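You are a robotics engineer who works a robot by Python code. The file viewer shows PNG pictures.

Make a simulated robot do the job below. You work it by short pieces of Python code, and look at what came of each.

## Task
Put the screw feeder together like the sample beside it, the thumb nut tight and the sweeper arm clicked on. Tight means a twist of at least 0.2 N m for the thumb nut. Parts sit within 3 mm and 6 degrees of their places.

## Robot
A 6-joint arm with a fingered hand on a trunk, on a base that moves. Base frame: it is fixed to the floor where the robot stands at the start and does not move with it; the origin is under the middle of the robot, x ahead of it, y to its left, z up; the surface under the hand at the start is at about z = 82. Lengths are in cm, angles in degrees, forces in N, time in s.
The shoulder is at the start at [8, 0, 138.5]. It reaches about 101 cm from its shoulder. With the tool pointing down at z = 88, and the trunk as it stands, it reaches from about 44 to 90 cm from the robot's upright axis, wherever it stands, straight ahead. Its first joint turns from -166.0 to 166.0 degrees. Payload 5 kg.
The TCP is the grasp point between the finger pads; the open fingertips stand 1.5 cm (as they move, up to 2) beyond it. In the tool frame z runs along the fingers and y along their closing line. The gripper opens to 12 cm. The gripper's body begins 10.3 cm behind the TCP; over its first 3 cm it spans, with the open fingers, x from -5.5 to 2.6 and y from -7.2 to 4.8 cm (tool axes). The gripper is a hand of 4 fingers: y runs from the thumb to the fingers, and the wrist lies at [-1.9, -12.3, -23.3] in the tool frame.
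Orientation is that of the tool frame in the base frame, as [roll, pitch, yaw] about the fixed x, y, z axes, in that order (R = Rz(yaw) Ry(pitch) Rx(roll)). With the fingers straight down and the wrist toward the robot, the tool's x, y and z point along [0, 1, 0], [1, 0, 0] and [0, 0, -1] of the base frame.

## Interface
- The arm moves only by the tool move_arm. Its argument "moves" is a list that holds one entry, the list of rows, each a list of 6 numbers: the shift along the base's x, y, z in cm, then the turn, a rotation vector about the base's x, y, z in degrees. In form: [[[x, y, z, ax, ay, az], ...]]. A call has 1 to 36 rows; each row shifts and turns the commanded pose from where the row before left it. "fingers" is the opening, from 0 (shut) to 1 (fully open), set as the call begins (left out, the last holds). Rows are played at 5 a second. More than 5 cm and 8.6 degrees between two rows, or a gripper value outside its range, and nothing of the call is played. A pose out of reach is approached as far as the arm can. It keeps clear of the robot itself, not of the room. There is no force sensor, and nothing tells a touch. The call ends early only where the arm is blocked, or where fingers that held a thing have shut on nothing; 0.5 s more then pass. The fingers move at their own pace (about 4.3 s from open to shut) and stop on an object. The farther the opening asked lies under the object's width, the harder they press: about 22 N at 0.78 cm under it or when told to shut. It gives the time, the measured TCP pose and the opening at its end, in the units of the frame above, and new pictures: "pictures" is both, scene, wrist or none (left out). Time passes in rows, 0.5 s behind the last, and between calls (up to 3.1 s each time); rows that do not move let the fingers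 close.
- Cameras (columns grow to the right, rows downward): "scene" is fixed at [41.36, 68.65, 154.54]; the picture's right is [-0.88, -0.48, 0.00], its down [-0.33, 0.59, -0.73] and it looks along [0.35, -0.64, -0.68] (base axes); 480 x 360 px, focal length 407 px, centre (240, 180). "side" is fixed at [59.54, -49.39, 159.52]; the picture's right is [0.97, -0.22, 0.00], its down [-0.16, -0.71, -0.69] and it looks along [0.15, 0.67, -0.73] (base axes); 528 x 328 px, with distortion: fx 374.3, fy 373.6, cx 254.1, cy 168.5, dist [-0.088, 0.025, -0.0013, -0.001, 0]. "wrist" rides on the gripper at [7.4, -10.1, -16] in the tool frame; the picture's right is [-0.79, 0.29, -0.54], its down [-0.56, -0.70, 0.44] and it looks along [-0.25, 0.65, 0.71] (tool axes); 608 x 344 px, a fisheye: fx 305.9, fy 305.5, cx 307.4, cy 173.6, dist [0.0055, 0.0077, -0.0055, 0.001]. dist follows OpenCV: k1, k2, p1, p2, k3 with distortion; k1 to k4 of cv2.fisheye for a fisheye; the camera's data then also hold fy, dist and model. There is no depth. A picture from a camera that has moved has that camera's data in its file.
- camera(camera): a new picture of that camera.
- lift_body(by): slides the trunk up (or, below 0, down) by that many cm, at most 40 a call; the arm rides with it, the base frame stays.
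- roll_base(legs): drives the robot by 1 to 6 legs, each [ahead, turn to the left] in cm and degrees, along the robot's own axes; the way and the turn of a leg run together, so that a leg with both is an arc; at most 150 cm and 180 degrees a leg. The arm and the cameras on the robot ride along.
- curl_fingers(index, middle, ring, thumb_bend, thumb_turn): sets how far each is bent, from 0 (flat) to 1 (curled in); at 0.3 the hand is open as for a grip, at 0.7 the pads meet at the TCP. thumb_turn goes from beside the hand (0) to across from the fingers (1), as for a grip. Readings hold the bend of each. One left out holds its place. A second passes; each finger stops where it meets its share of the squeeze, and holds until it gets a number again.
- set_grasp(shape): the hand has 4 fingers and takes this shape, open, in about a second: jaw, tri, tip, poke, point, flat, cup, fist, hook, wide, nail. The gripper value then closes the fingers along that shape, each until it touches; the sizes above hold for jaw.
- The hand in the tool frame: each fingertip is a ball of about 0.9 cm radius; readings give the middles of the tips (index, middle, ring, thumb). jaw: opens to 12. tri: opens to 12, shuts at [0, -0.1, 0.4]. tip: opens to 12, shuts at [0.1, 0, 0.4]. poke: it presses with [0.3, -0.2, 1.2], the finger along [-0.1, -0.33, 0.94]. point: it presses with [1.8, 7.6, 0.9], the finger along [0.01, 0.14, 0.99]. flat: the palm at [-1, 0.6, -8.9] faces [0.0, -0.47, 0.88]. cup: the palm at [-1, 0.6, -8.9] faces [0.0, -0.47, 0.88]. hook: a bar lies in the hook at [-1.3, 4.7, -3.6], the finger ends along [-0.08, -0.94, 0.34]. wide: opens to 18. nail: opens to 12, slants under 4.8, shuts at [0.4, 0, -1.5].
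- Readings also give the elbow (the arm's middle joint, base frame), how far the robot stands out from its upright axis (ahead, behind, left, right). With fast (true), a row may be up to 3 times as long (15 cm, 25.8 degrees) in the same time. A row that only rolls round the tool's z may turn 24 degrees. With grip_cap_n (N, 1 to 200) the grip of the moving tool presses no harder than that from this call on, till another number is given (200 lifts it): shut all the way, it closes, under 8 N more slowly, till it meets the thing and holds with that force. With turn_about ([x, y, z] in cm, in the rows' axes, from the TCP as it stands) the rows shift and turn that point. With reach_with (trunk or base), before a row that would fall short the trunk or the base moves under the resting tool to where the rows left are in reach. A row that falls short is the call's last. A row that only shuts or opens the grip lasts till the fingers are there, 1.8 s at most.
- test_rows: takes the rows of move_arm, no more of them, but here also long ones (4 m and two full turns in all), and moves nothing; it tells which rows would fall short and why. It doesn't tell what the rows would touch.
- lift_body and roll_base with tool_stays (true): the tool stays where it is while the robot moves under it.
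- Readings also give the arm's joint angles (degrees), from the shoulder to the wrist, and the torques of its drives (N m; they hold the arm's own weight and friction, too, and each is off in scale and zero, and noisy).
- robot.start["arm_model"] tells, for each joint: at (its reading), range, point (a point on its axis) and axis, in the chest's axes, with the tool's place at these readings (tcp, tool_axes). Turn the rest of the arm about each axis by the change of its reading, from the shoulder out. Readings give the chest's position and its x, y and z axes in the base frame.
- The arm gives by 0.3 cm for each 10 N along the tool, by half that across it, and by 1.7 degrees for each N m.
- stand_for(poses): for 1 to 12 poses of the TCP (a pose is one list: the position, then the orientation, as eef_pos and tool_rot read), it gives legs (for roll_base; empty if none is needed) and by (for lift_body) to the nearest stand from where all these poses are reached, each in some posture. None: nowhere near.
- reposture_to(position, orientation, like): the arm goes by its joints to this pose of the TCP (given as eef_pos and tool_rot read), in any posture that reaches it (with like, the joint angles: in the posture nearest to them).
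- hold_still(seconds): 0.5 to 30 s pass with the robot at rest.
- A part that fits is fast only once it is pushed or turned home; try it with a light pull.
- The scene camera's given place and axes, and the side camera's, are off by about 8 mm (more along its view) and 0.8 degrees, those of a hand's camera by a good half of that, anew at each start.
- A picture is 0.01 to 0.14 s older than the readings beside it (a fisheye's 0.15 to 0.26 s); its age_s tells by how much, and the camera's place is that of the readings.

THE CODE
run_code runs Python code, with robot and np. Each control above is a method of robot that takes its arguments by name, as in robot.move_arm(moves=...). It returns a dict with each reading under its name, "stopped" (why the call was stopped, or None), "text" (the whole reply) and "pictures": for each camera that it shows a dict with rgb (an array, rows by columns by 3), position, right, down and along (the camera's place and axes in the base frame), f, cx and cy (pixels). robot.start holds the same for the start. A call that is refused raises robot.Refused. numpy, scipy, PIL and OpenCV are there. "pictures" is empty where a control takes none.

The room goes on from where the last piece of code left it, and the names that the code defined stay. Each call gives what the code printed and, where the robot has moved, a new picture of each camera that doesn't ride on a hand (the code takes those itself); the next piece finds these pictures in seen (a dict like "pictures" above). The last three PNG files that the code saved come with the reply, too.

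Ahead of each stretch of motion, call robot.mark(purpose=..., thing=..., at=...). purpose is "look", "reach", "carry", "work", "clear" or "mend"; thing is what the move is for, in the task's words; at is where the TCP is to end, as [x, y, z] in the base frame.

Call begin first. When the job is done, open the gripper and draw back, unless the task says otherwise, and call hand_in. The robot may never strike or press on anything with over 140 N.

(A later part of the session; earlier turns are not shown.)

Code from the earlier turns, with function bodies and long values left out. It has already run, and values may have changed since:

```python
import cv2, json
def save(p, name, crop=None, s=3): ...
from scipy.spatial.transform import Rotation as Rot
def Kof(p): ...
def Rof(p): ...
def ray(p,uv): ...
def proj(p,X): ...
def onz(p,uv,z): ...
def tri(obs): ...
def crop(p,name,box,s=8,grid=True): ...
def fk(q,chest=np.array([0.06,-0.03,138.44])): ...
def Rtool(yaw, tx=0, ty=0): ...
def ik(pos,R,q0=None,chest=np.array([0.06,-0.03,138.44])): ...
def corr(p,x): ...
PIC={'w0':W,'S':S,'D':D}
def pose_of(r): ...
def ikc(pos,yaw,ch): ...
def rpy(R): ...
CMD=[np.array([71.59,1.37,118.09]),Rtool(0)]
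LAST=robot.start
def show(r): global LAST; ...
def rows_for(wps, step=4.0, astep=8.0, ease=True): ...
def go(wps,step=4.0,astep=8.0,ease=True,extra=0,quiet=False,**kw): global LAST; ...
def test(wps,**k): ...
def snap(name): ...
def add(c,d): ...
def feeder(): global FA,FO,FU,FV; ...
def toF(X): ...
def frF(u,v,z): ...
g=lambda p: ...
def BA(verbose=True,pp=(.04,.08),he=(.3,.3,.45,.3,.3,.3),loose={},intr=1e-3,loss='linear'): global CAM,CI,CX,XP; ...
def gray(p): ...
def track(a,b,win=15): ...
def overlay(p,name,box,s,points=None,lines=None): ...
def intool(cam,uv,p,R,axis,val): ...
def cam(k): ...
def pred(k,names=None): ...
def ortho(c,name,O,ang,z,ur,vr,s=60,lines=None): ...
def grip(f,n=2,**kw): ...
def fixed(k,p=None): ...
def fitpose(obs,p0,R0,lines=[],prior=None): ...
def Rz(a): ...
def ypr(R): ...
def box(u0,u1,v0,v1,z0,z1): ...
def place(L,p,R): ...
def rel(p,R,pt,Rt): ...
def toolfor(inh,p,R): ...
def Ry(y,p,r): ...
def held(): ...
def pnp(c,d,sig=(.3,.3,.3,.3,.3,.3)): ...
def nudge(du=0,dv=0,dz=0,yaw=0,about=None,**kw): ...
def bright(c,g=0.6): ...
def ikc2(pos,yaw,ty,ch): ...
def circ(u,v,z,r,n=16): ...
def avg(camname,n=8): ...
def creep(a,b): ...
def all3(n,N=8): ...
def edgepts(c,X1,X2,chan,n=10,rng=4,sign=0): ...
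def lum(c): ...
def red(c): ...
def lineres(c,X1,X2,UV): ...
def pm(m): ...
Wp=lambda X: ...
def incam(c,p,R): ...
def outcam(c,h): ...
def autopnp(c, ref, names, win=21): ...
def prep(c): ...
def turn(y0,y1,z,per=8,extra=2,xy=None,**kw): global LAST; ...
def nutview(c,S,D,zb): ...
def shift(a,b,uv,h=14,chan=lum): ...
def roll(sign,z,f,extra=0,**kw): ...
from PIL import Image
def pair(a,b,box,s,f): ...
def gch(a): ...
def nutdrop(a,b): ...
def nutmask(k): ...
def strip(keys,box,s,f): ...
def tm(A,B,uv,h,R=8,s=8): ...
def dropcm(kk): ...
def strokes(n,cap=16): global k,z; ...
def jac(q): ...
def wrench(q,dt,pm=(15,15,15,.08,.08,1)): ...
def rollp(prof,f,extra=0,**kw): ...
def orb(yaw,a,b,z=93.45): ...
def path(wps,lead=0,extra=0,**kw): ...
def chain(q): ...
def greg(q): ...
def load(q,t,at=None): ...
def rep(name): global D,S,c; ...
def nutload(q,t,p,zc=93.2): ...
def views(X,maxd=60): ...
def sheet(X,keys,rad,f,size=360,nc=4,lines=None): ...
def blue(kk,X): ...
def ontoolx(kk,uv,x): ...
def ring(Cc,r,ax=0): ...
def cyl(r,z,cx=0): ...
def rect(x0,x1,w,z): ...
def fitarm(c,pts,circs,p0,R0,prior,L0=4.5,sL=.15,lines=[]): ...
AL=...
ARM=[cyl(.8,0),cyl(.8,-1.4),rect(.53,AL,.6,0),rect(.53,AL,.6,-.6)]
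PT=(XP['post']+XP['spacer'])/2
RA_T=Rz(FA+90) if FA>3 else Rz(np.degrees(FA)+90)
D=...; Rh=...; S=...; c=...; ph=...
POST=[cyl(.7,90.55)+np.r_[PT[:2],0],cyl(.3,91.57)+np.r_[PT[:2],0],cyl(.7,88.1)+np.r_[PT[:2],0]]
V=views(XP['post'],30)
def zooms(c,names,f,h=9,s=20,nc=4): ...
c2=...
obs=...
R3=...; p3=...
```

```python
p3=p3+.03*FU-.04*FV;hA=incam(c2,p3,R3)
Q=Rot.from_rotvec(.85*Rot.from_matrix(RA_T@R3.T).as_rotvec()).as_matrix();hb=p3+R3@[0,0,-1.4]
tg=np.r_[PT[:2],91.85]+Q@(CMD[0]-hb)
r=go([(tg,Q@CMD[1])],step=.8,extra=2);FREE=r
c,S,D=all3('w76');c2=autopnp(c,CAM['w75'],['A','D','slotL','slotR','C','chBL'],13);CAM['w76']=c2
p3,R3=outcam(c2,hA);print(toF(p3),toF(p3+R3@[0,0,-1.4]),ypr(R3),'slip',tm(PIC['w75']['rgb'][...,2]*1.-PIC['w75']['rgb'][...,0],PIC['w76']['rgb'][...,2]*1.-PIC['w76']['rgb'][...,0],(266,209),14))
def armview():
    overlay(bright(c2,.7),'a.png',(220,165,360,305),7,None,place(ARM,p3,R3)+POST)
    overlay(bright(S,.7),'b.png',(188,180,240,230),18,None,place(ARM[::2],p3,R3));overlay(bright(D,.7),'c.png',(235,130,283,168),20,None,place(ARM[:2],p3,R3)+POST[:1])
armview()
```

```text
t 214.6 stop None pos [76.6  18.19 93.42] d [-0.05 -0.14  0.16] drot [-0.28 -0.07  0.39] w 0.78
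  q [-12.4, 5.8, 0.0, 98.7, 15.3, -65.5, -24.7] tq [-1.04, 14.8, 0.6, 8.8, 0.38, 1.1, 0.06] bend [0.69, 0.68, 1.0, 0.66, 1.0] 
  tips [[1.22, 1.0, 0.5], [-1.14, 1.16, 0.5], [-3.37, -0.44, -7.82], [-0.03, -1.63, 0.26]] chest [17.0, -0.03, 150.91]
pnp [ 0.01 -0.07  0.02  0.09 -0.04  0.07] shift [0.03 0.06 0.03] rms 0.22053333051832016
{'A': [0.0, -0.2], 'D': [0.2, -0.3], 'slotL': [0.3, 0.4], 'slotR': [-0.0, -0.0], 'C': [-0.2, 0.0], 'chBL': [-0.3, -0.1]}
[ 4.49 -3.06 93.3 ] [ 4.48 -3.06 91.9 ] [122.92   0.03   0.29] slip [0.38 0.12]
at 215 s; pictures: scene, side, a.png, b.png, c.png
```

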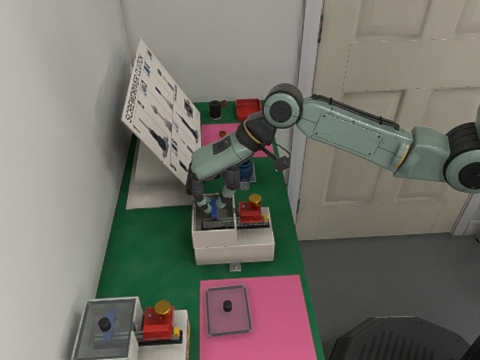

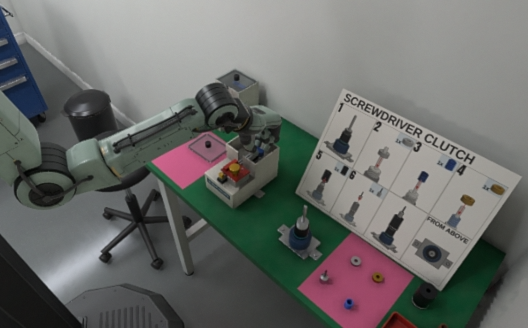

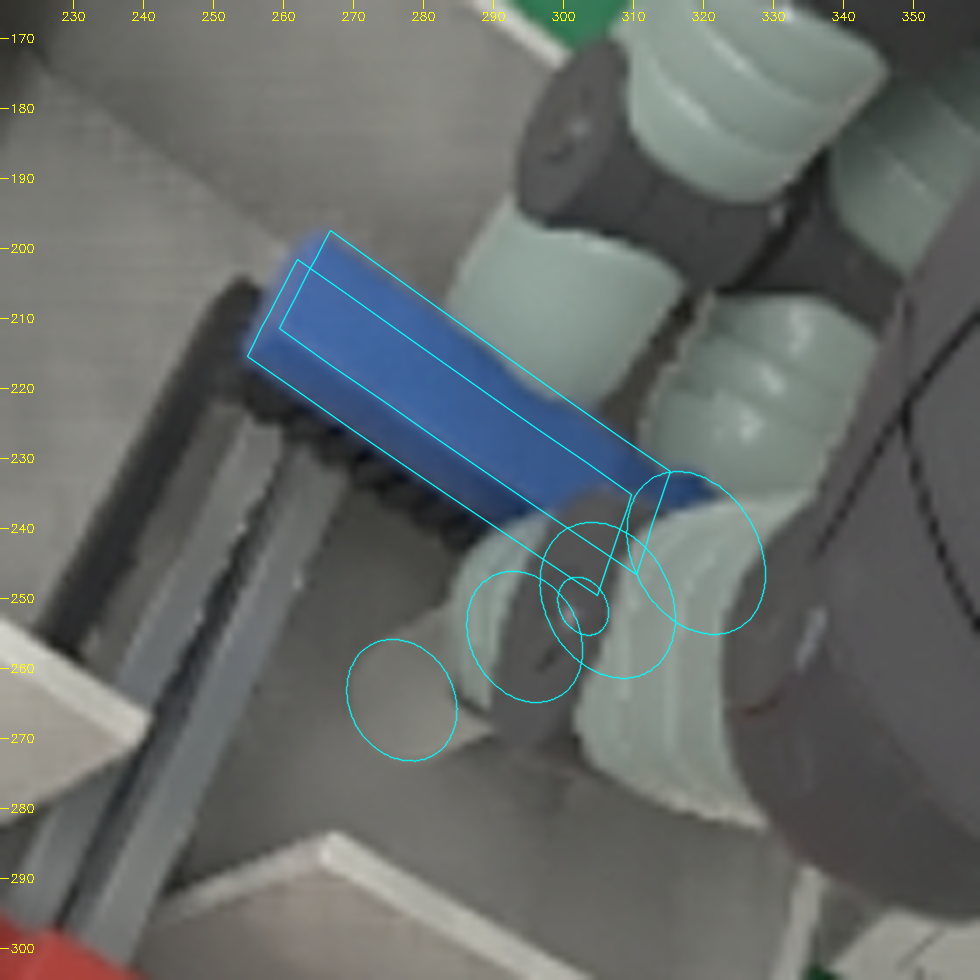

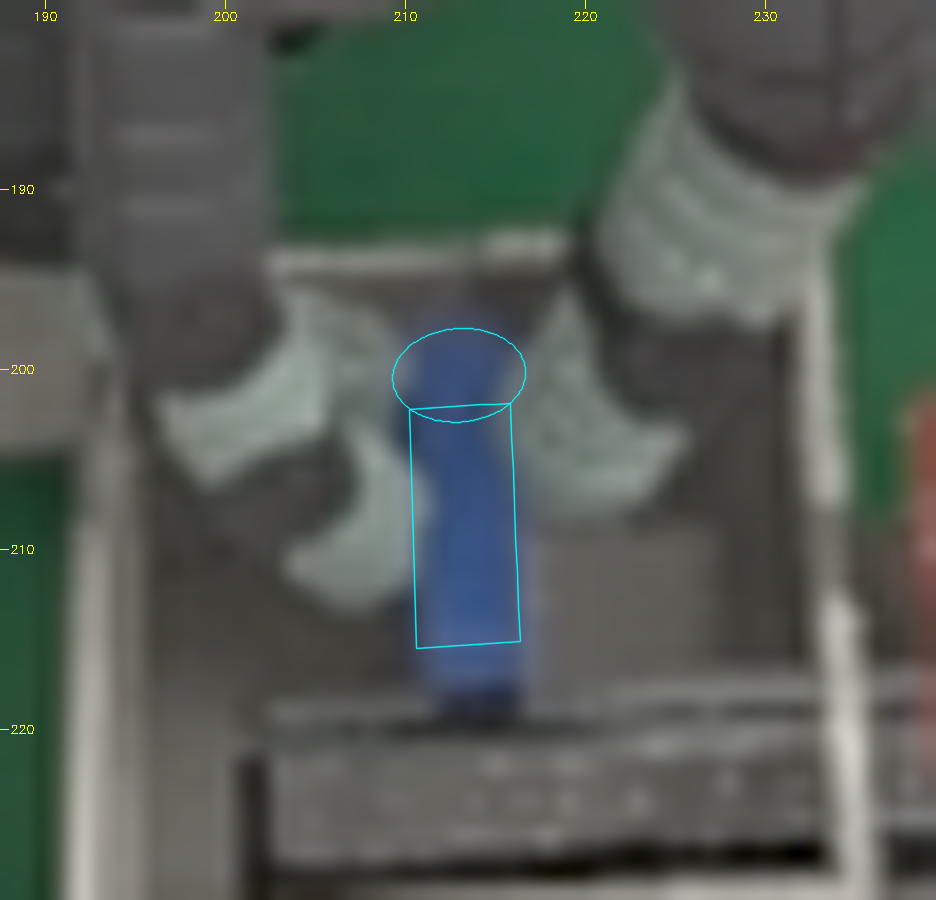

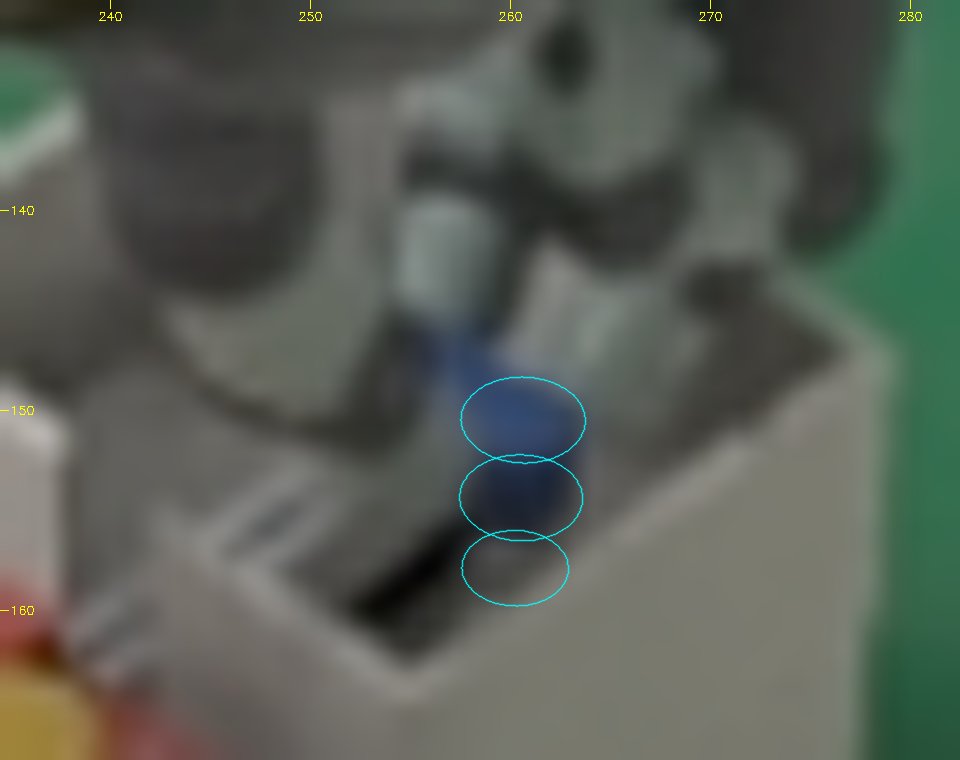

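```python
last='w76'
def br(kk): return PIC[kk]['rgb'][...,2]*1.-PIC[kk]['rgb'][...,0]
def look(n_):
    global c,S,D,c2,p3,R3,last
    c,S,D=all3(n_);c2=autopnp(c,CAM[last],['A','D','slotL','slotR','C'],13);CAM[n_]=c2;last=n_
    p3,R3=outcam(c2,hA);w=wrench(LAST['joint angles'],np.array(LAST['joint torques'])-FREE['joint torques'],(30,30,30,.15,.15,.15))[0]
    print('hub top',toF(p3),ypr(R3),'slip',tm(br('w76'),br(n_),(266,209),14),tm(br('w76'),br(n_),(290,228),9),'F(u,v,z)',np.round([w[:3]@FU,w[:3]@FV,w[2]],1));armview()
r=nudge(0,.08,-.85,step=.3,extra=2);look('w77')
```

```text
t 215.9 stop None pos [76.55 18.31 92.48] d [-0.05 -0.09  0.07] drot [-0.28 -0.07  0.39] w 0.78
  q [-12.5, 5.6, 0.0, 97.4, 15.4, -64.1, -25.0] tq [-0.22, 15.06, 0.63, 9.18, 0.37, 1.14, 0.1] bend [0.69, 0.68, 1.0, 0.66, 1.0] 
  tips [[1.22, 1.0, 0.5], [-1.14, 1.16, 0.5], [-3.37, -0.44, -7.82], [-0.03, -1.63, 0.26]] chest [16.99, -0.04, 150.91]
pnp [ 0.06 -0.1  -0.01  0.03  0.06  0.06] shift [0.05 0.05 0.09] rms 0.1811409099682563
{'A': [-0.0, 0.1], 'D': [-0.1, -0.5], 'slotL': [0.1, -0.0], 'slotR': [0.1, 0.2], 'C': [-0.0, 0.1]}
hub top [ 4.51 -3.   92.39] [123.04   0.16   0.25] slip [0.25 0.12] [-0.38 -0.38] F(u,v,z) [-1.1 -0.8  1.4]
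at 216 s; pictures: scene, side, a.png, b.png, c.png
```

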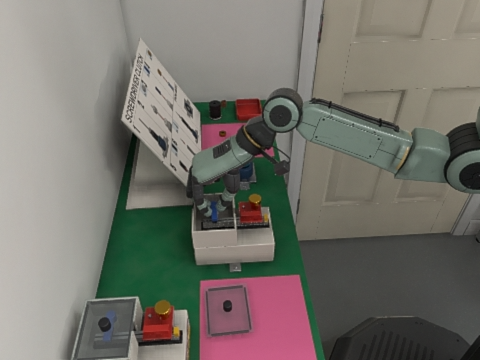

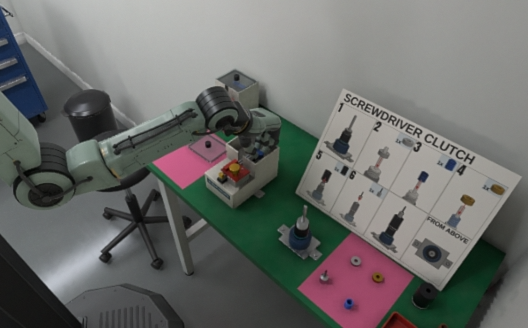

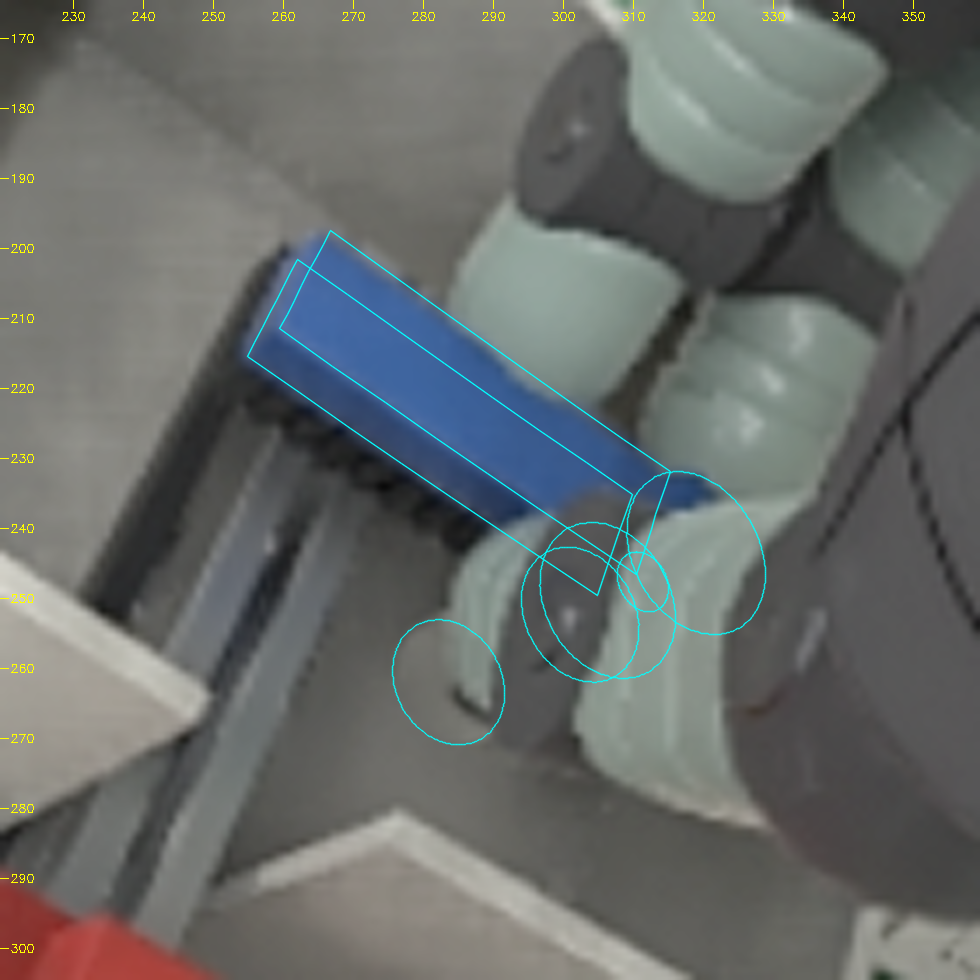

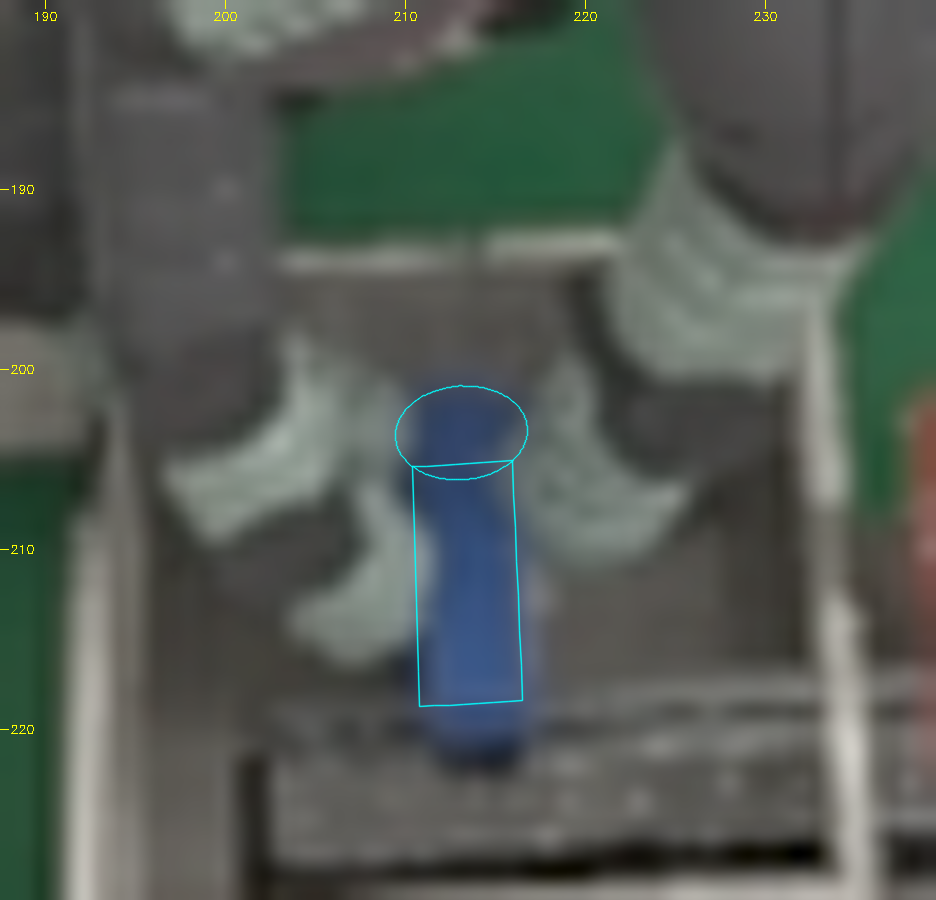

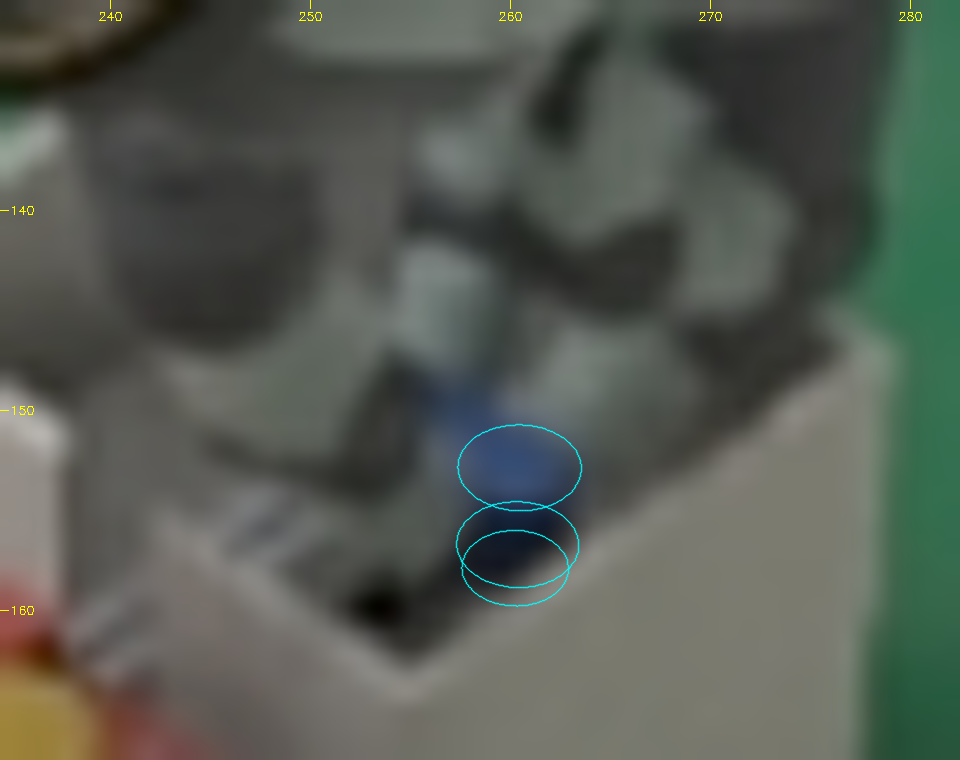

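```python
robot.mark(purpose='work',thing='sweeper arm',at=(CMD[0]-[0,0,.45]).tolist())
r=nudge(-.02,.01,-.8,step=.2,extra=1,grip_cap_n=16,fingers=0.0);look('w78')
```

```text
t 217.5 stop None pos [76.53 18.27 92.05] d [-0.05 -0.12  0.44] drot [-0.07 -0.54  0.4 ] w 0.78
  q [-12.5, 5.5, 0.0, 96.7, 15.5, -63.0, -25.3] tq [0.05, 13.17, 0.88, 7.08, 0.09, 0.86, 0.04] bend [0.69, 0.69, 1.0, 0.66, 1.0] 
  tips [[1.22, 1.0, 0.5], [-1.23, 1.13, 0.44], [-3.37, -0.44, -7.82], [-0.04, -1.52, 0.3]] chest [16.89, -0.01, 151.04]
pnp [ 0.03 -0.04  0.04  0.08  0.02 -0.08] shift [0.06 0.03 0.01] rms 0.17714077151437366
{'A': [0.0, 0.1], 'D': [-0.1, 0.2], 'slotL': [-0.2, -0.1], 'slotR': [0.3, 0.1], 'C': [0.0, -0.4]}
hub top [ 4.47 -2.98 91.97] [123.03   0.25   0.06] slip [ 0.62 -0.5 ] [-0.25 -1.  ] F(u,v,z) [ 0.1 -1.4 -3.6]
at 218 s; pictures: scene, side, a.png, b.png, c.png
```

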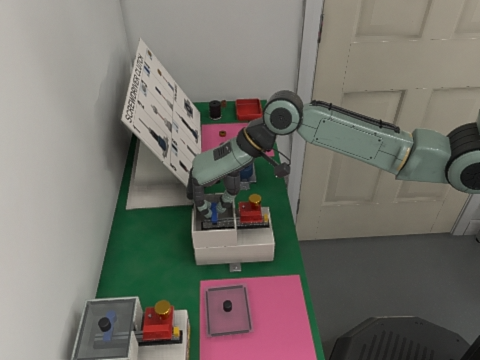

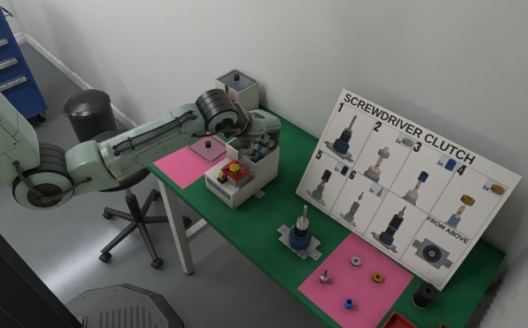

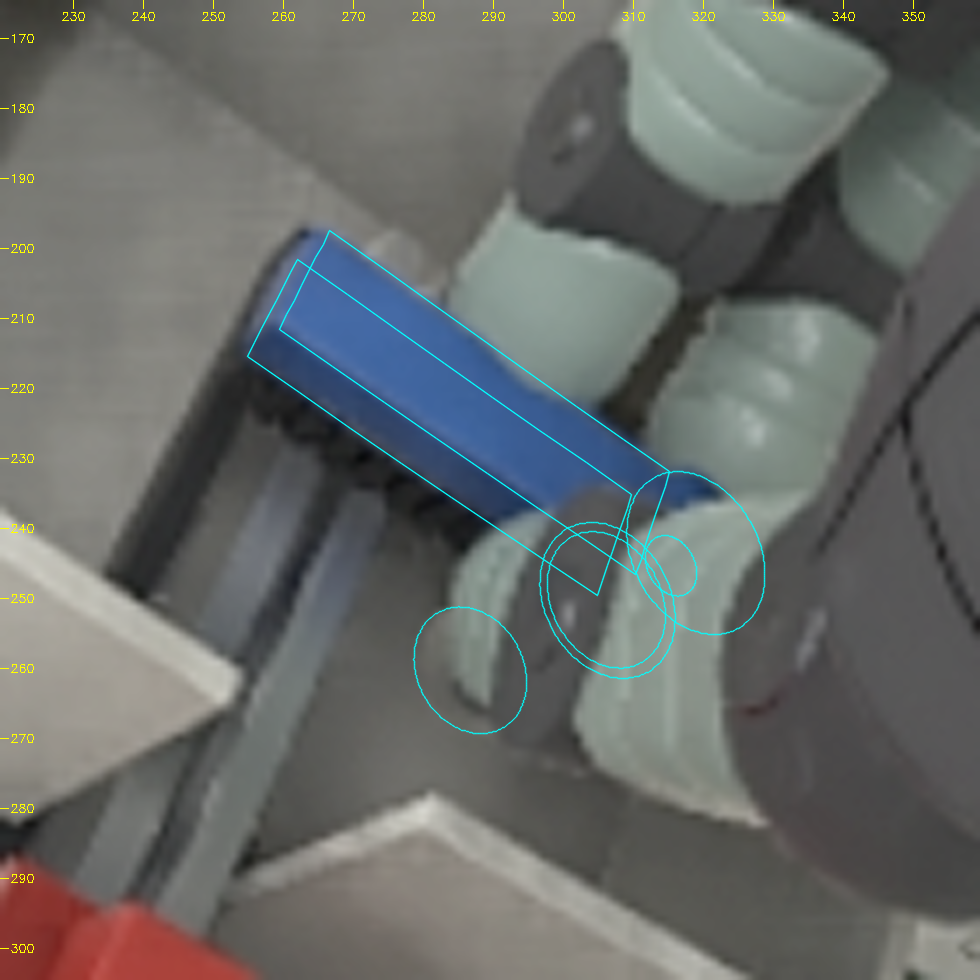

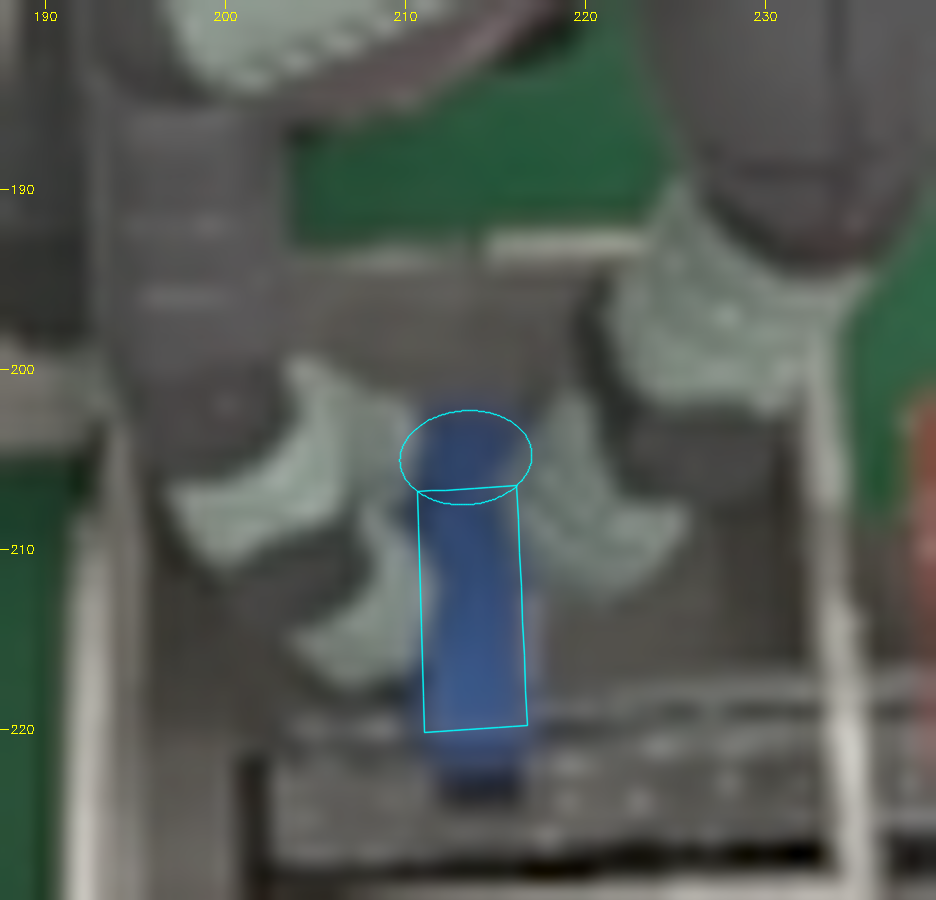

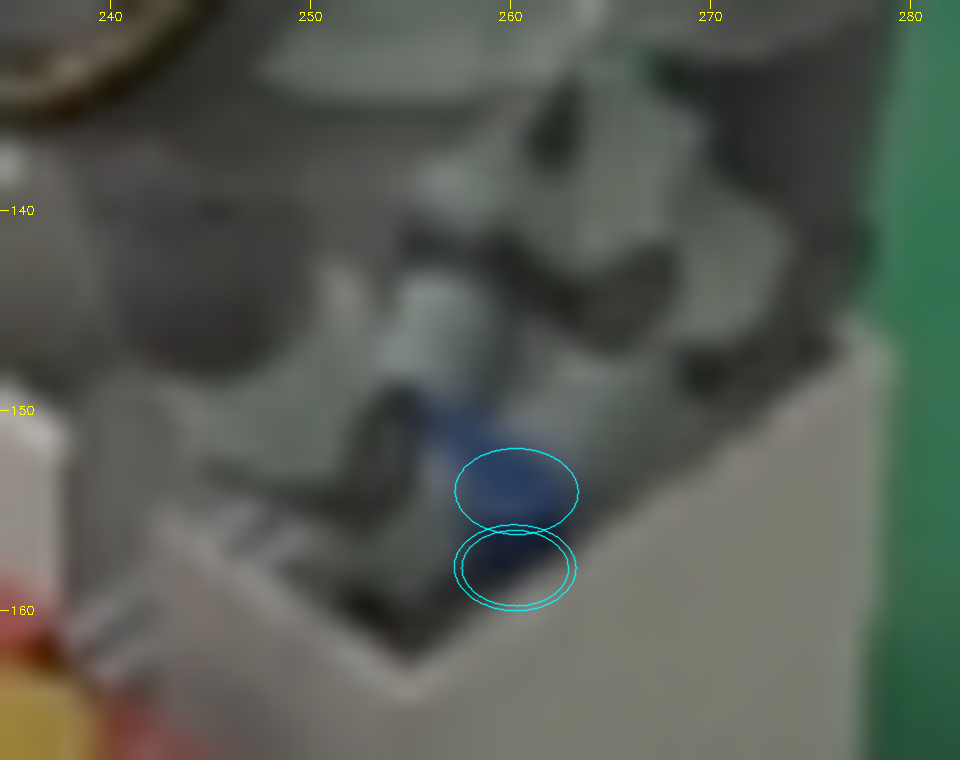

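```python
r=nudge(0,0,-.6,step=.2,extra=1);look('w79')
```

```text
t 218.6 stop None pos [76.66 18.3  91.99] d [ 0.08 -0.09  0.98] drot [-0.12 -0.82  0.4 ] w 0.86
  q [-12.5, 5.4, 0.0, 96.4, 15.6, -62.2, -25.5] tq [0.28, 9.41, 0.06, 3.13, -0.46, 0.13, -0.1] bend [0.7, 0.69, 1.0, 0.66, 1.0] 
  tips [[1.28, 1.0, 0.36], [-1.23, 1.13, 0.44], [-3.37, -0.44, -7.82], [-0.01, -1.55, 0.32]] chest [16.66, -0.12, 151.02]
pnp [ 0.03 -0.02  0.04  0.03  0.02 -0.04] shift [0.05 0.01 0.  ] rms 0.06965784805831331
{'A': [-0.1, 0.0], 'D': [0.1, 0.0], 'slotL': [-0.0, 0.1], 'slotR': [-0.0, -0.1], 'C': [0.1, -0.1]}
hub top [ 4.49 -2.99 91.92] [122.96   0.44  -0.41] slip [ 1.   -0.62] [ 0.25 -1.12] F(u,v,z) [  1.9  -2.1 -12.6]
at 219 s; pictures: scene, side, a.png, b.png, c.png
```

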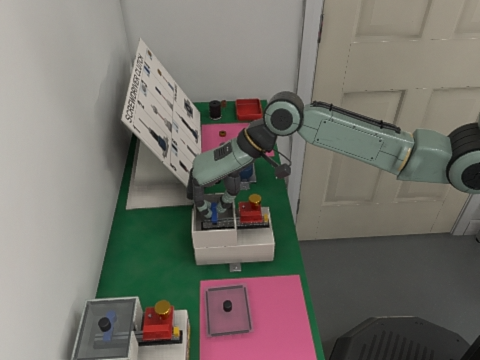

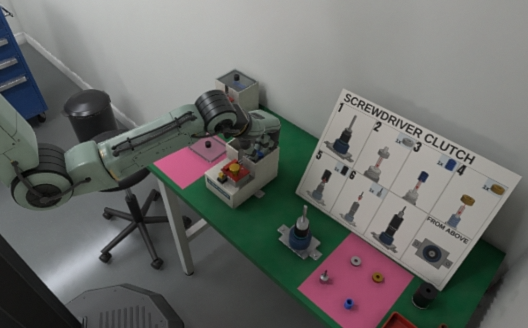

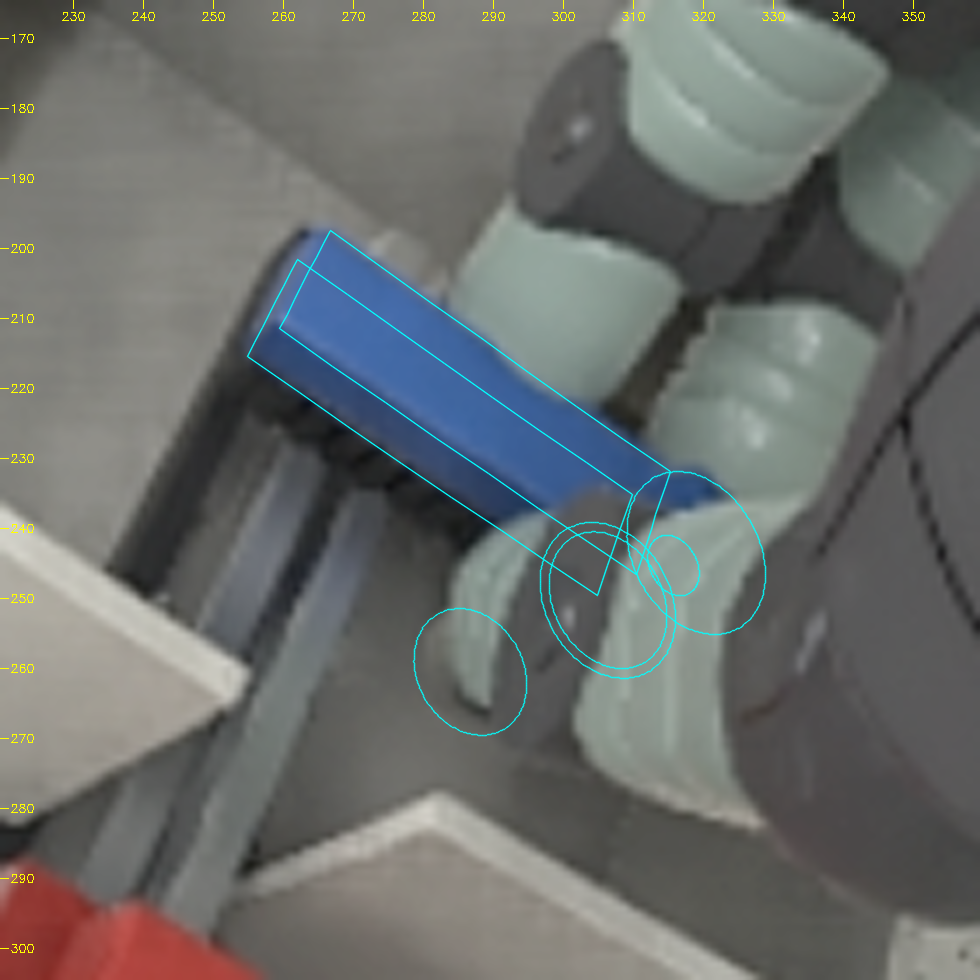

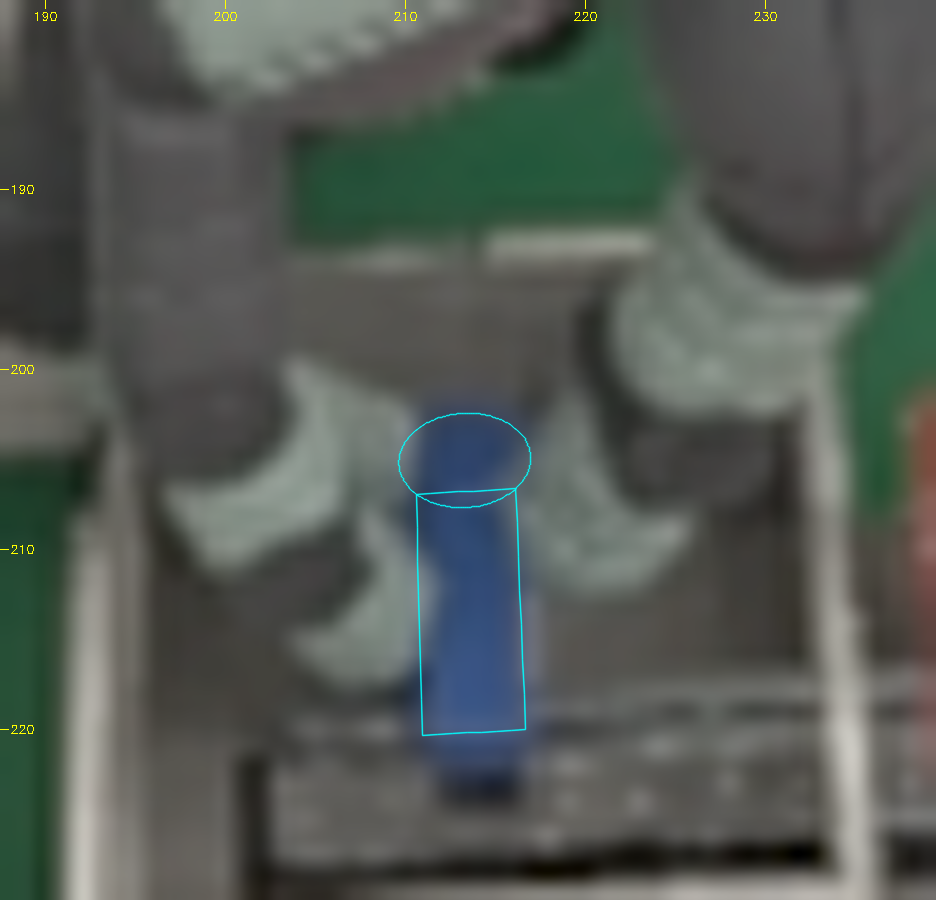

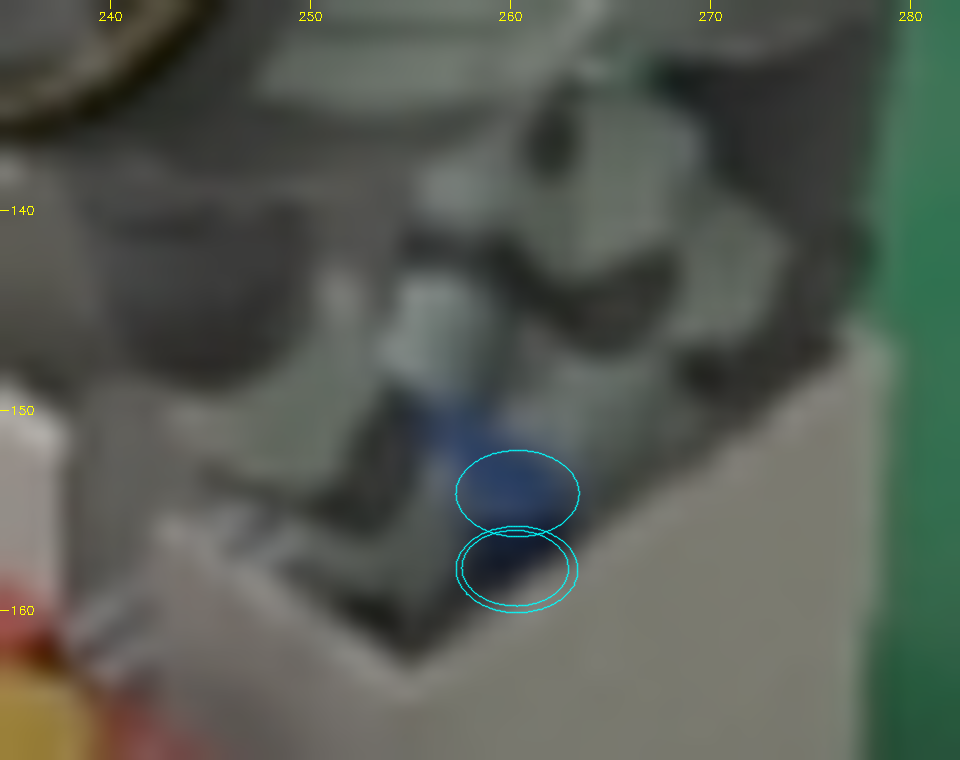

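```python
r=nudge(0,0,1.35,step=.4,extra=2);look('w80')
```

```text
t 220.3 stop None pos [76.67 18.21 92.64] d [ 0.09 -0.18  0.28] drot [-0.16 -0.24  0.39] w 0.78
  q [-12.5, 5.6, 0.0, 97.5, 15.4, -64.0, -25.0] tq [0.28, 15.61, 0.67, 9.82, 0.44, 1.16, 0.08] bend [0.69, 0.69, 1.0, 0.66, 1.0] 
  tips [[1.2, 1.03, 0.47], [-1.23, 1.13, 0.44], [-3.37, -0.44, -7.82], [-0.01, -1.55, 0.32]] chest [17.02, -0.01, 150.99]
pnp [ 0.08 -0.06 -0.02  0.05  0.08  0.04] shift [0.05 0.01 0.08] rms 0.14573267001925605
{'A': [-0.0, -0.2], 'D': [0.1, -0.1], 'slotL': [0.3, 0.1], 'slotR': [-0.2, -0.0], 'C': [0.0, 0.2]}
hub top [ 4.48 -2.99 92.46] [122.94   0.19   0.25] slip [0.5  0.12] [ 0.   -0.12] F(u,v,z) [-2.3 -1.3  3.3]
at 220 s; pictures: scene, side, a.png, b.png, c.png
```

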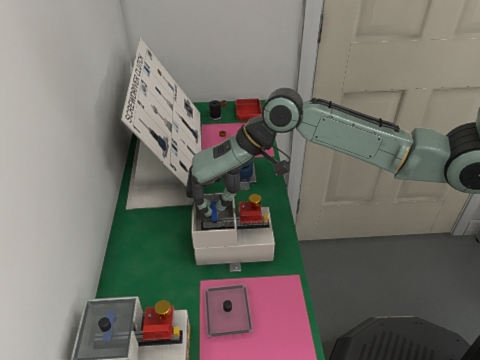

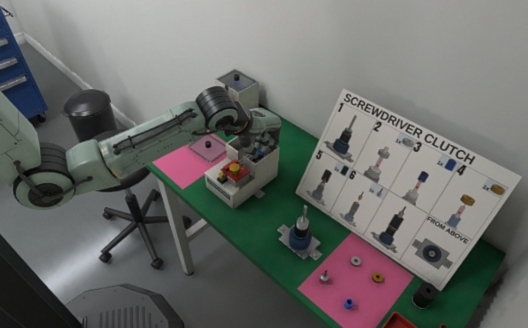

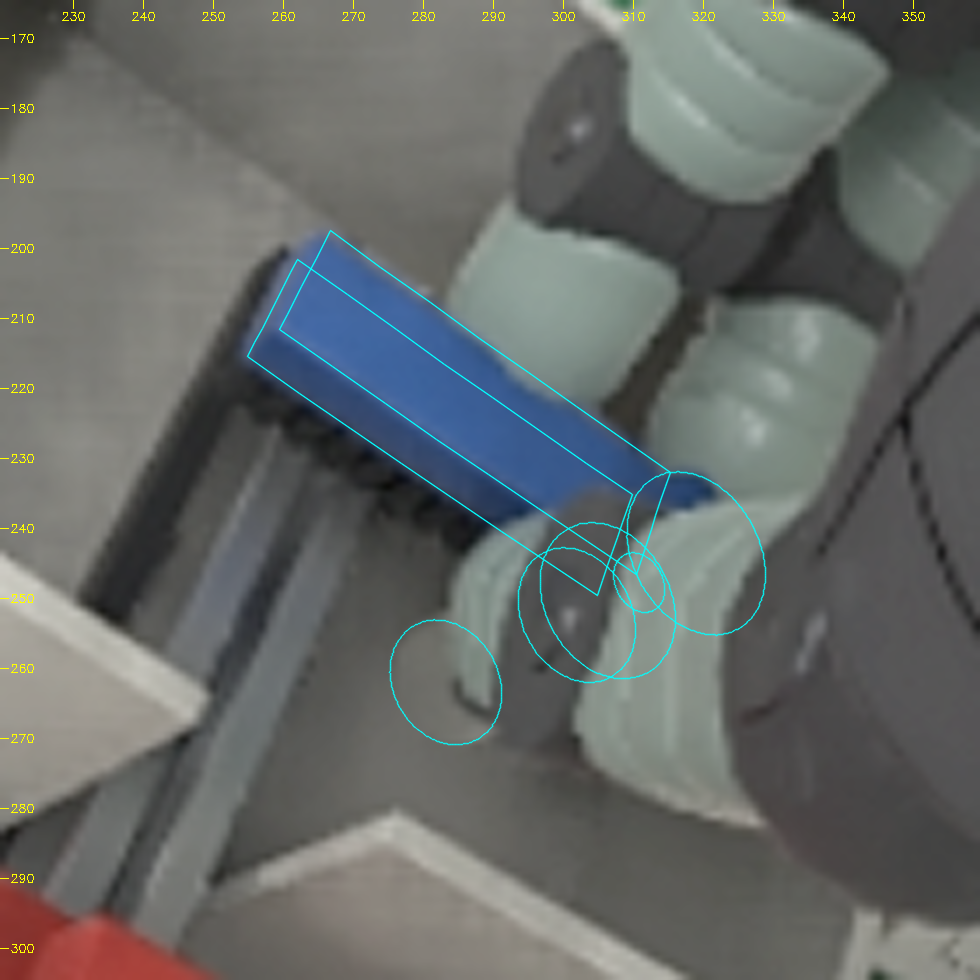

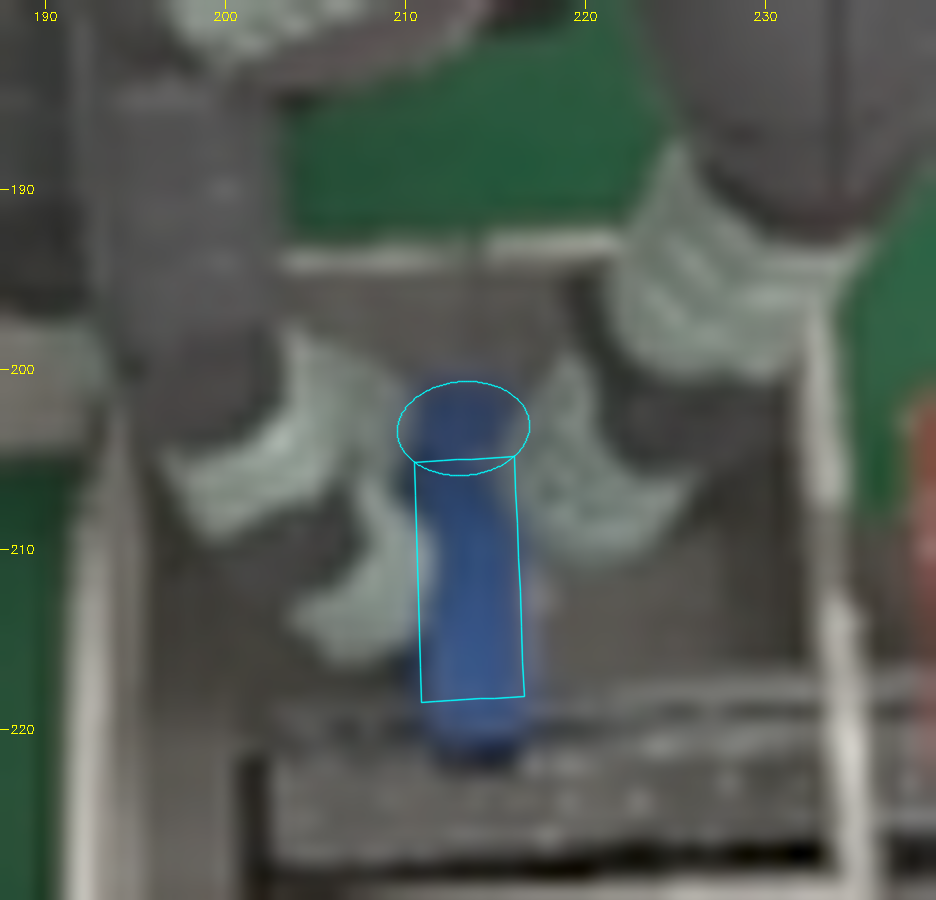

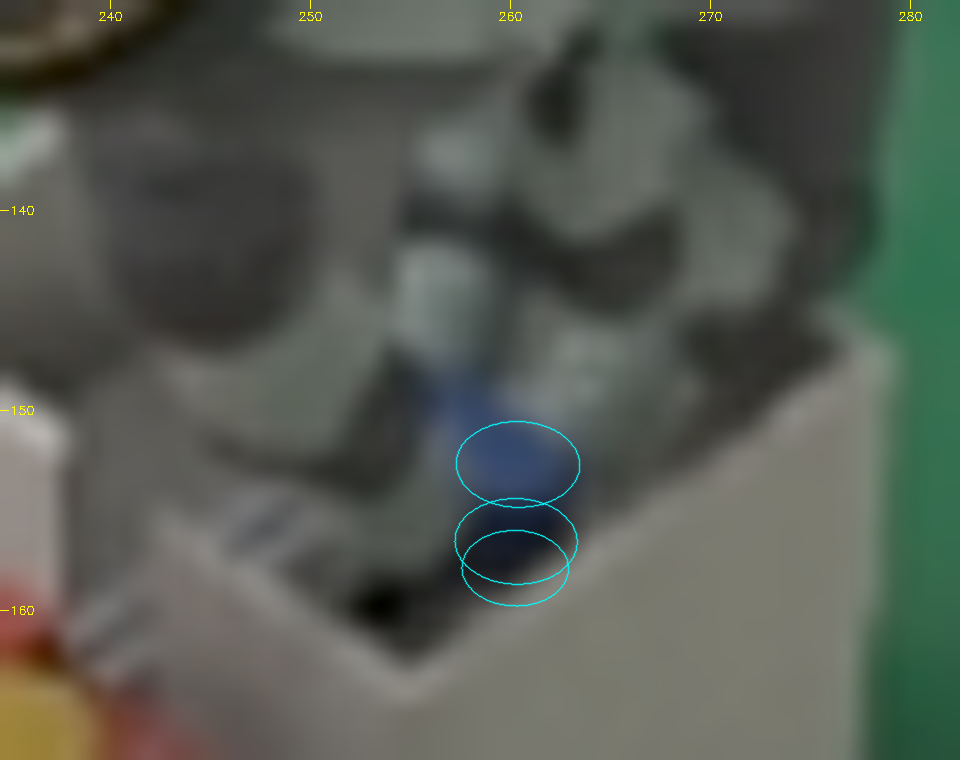

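```python
print(CMD[0]);Z0=CMD[0][2]-.48
robot.mark(purpose='work',thing='sweeper arm',at=[CMD[0][0],CMD[0][1],Z0])
def zpath(zs,**kw): return path([(np.r_[CMD[0][:2],Z0+z_],CMD[1]) for z_ in zs],**kw)
r=zpath([.85,1.2,1.2,.85,.5,.15,-.2,-.55,-.9,-1.25,-1.55],extra=1,grip_cap_n=200,fingers=0.0);look('w81')
```

```text
[76.58 18.39 92.36]
t 222.7 stop None pos [76.56 18.27 91.88] d [-0.02 -0.12  1.55] drot [-0.01 -0.98  0.51] w 0.68
  q [-12.5, 5.4, 0.0, 96.0, 15.7, -61.8, -25.8] tq [0.99, 4.36, 0.33, -0.64, -1.04, -0.55, -0.19] bend [0.7, 0.69, 1.0, 0.66, 1.0] 
  tips [[1.11, 0.9, 0.44], [-1.14, 1.01, 0.42], [-3.37, -0.44, -7.82], [-0.13, -1.55, 0.26]] chest [16.57, -0.06, 150.86]
pnp [-0.01 -0.1  -0.03  0.03  0.02  0.01] shift [-0.01  0.08  0.06] rms 0.2401531288354197
{'A': [0.1, 0.2], 'D': [-0.1, -0.2], 'slotL': [-0.5, -0.1], 'slotR': [0.3, -0.0], 'C': [0.3, 0.1]}
hub top [ 4.49 -2.98 91.85] [123.08   0.46  -0.58] slip [0.75 0.75] [ 0.88 -0.25] F(u,v,z) [  1.9  -3.1 -21.2]
at 223 s; pictures: scene, side, a.png, b.png, c.png
```

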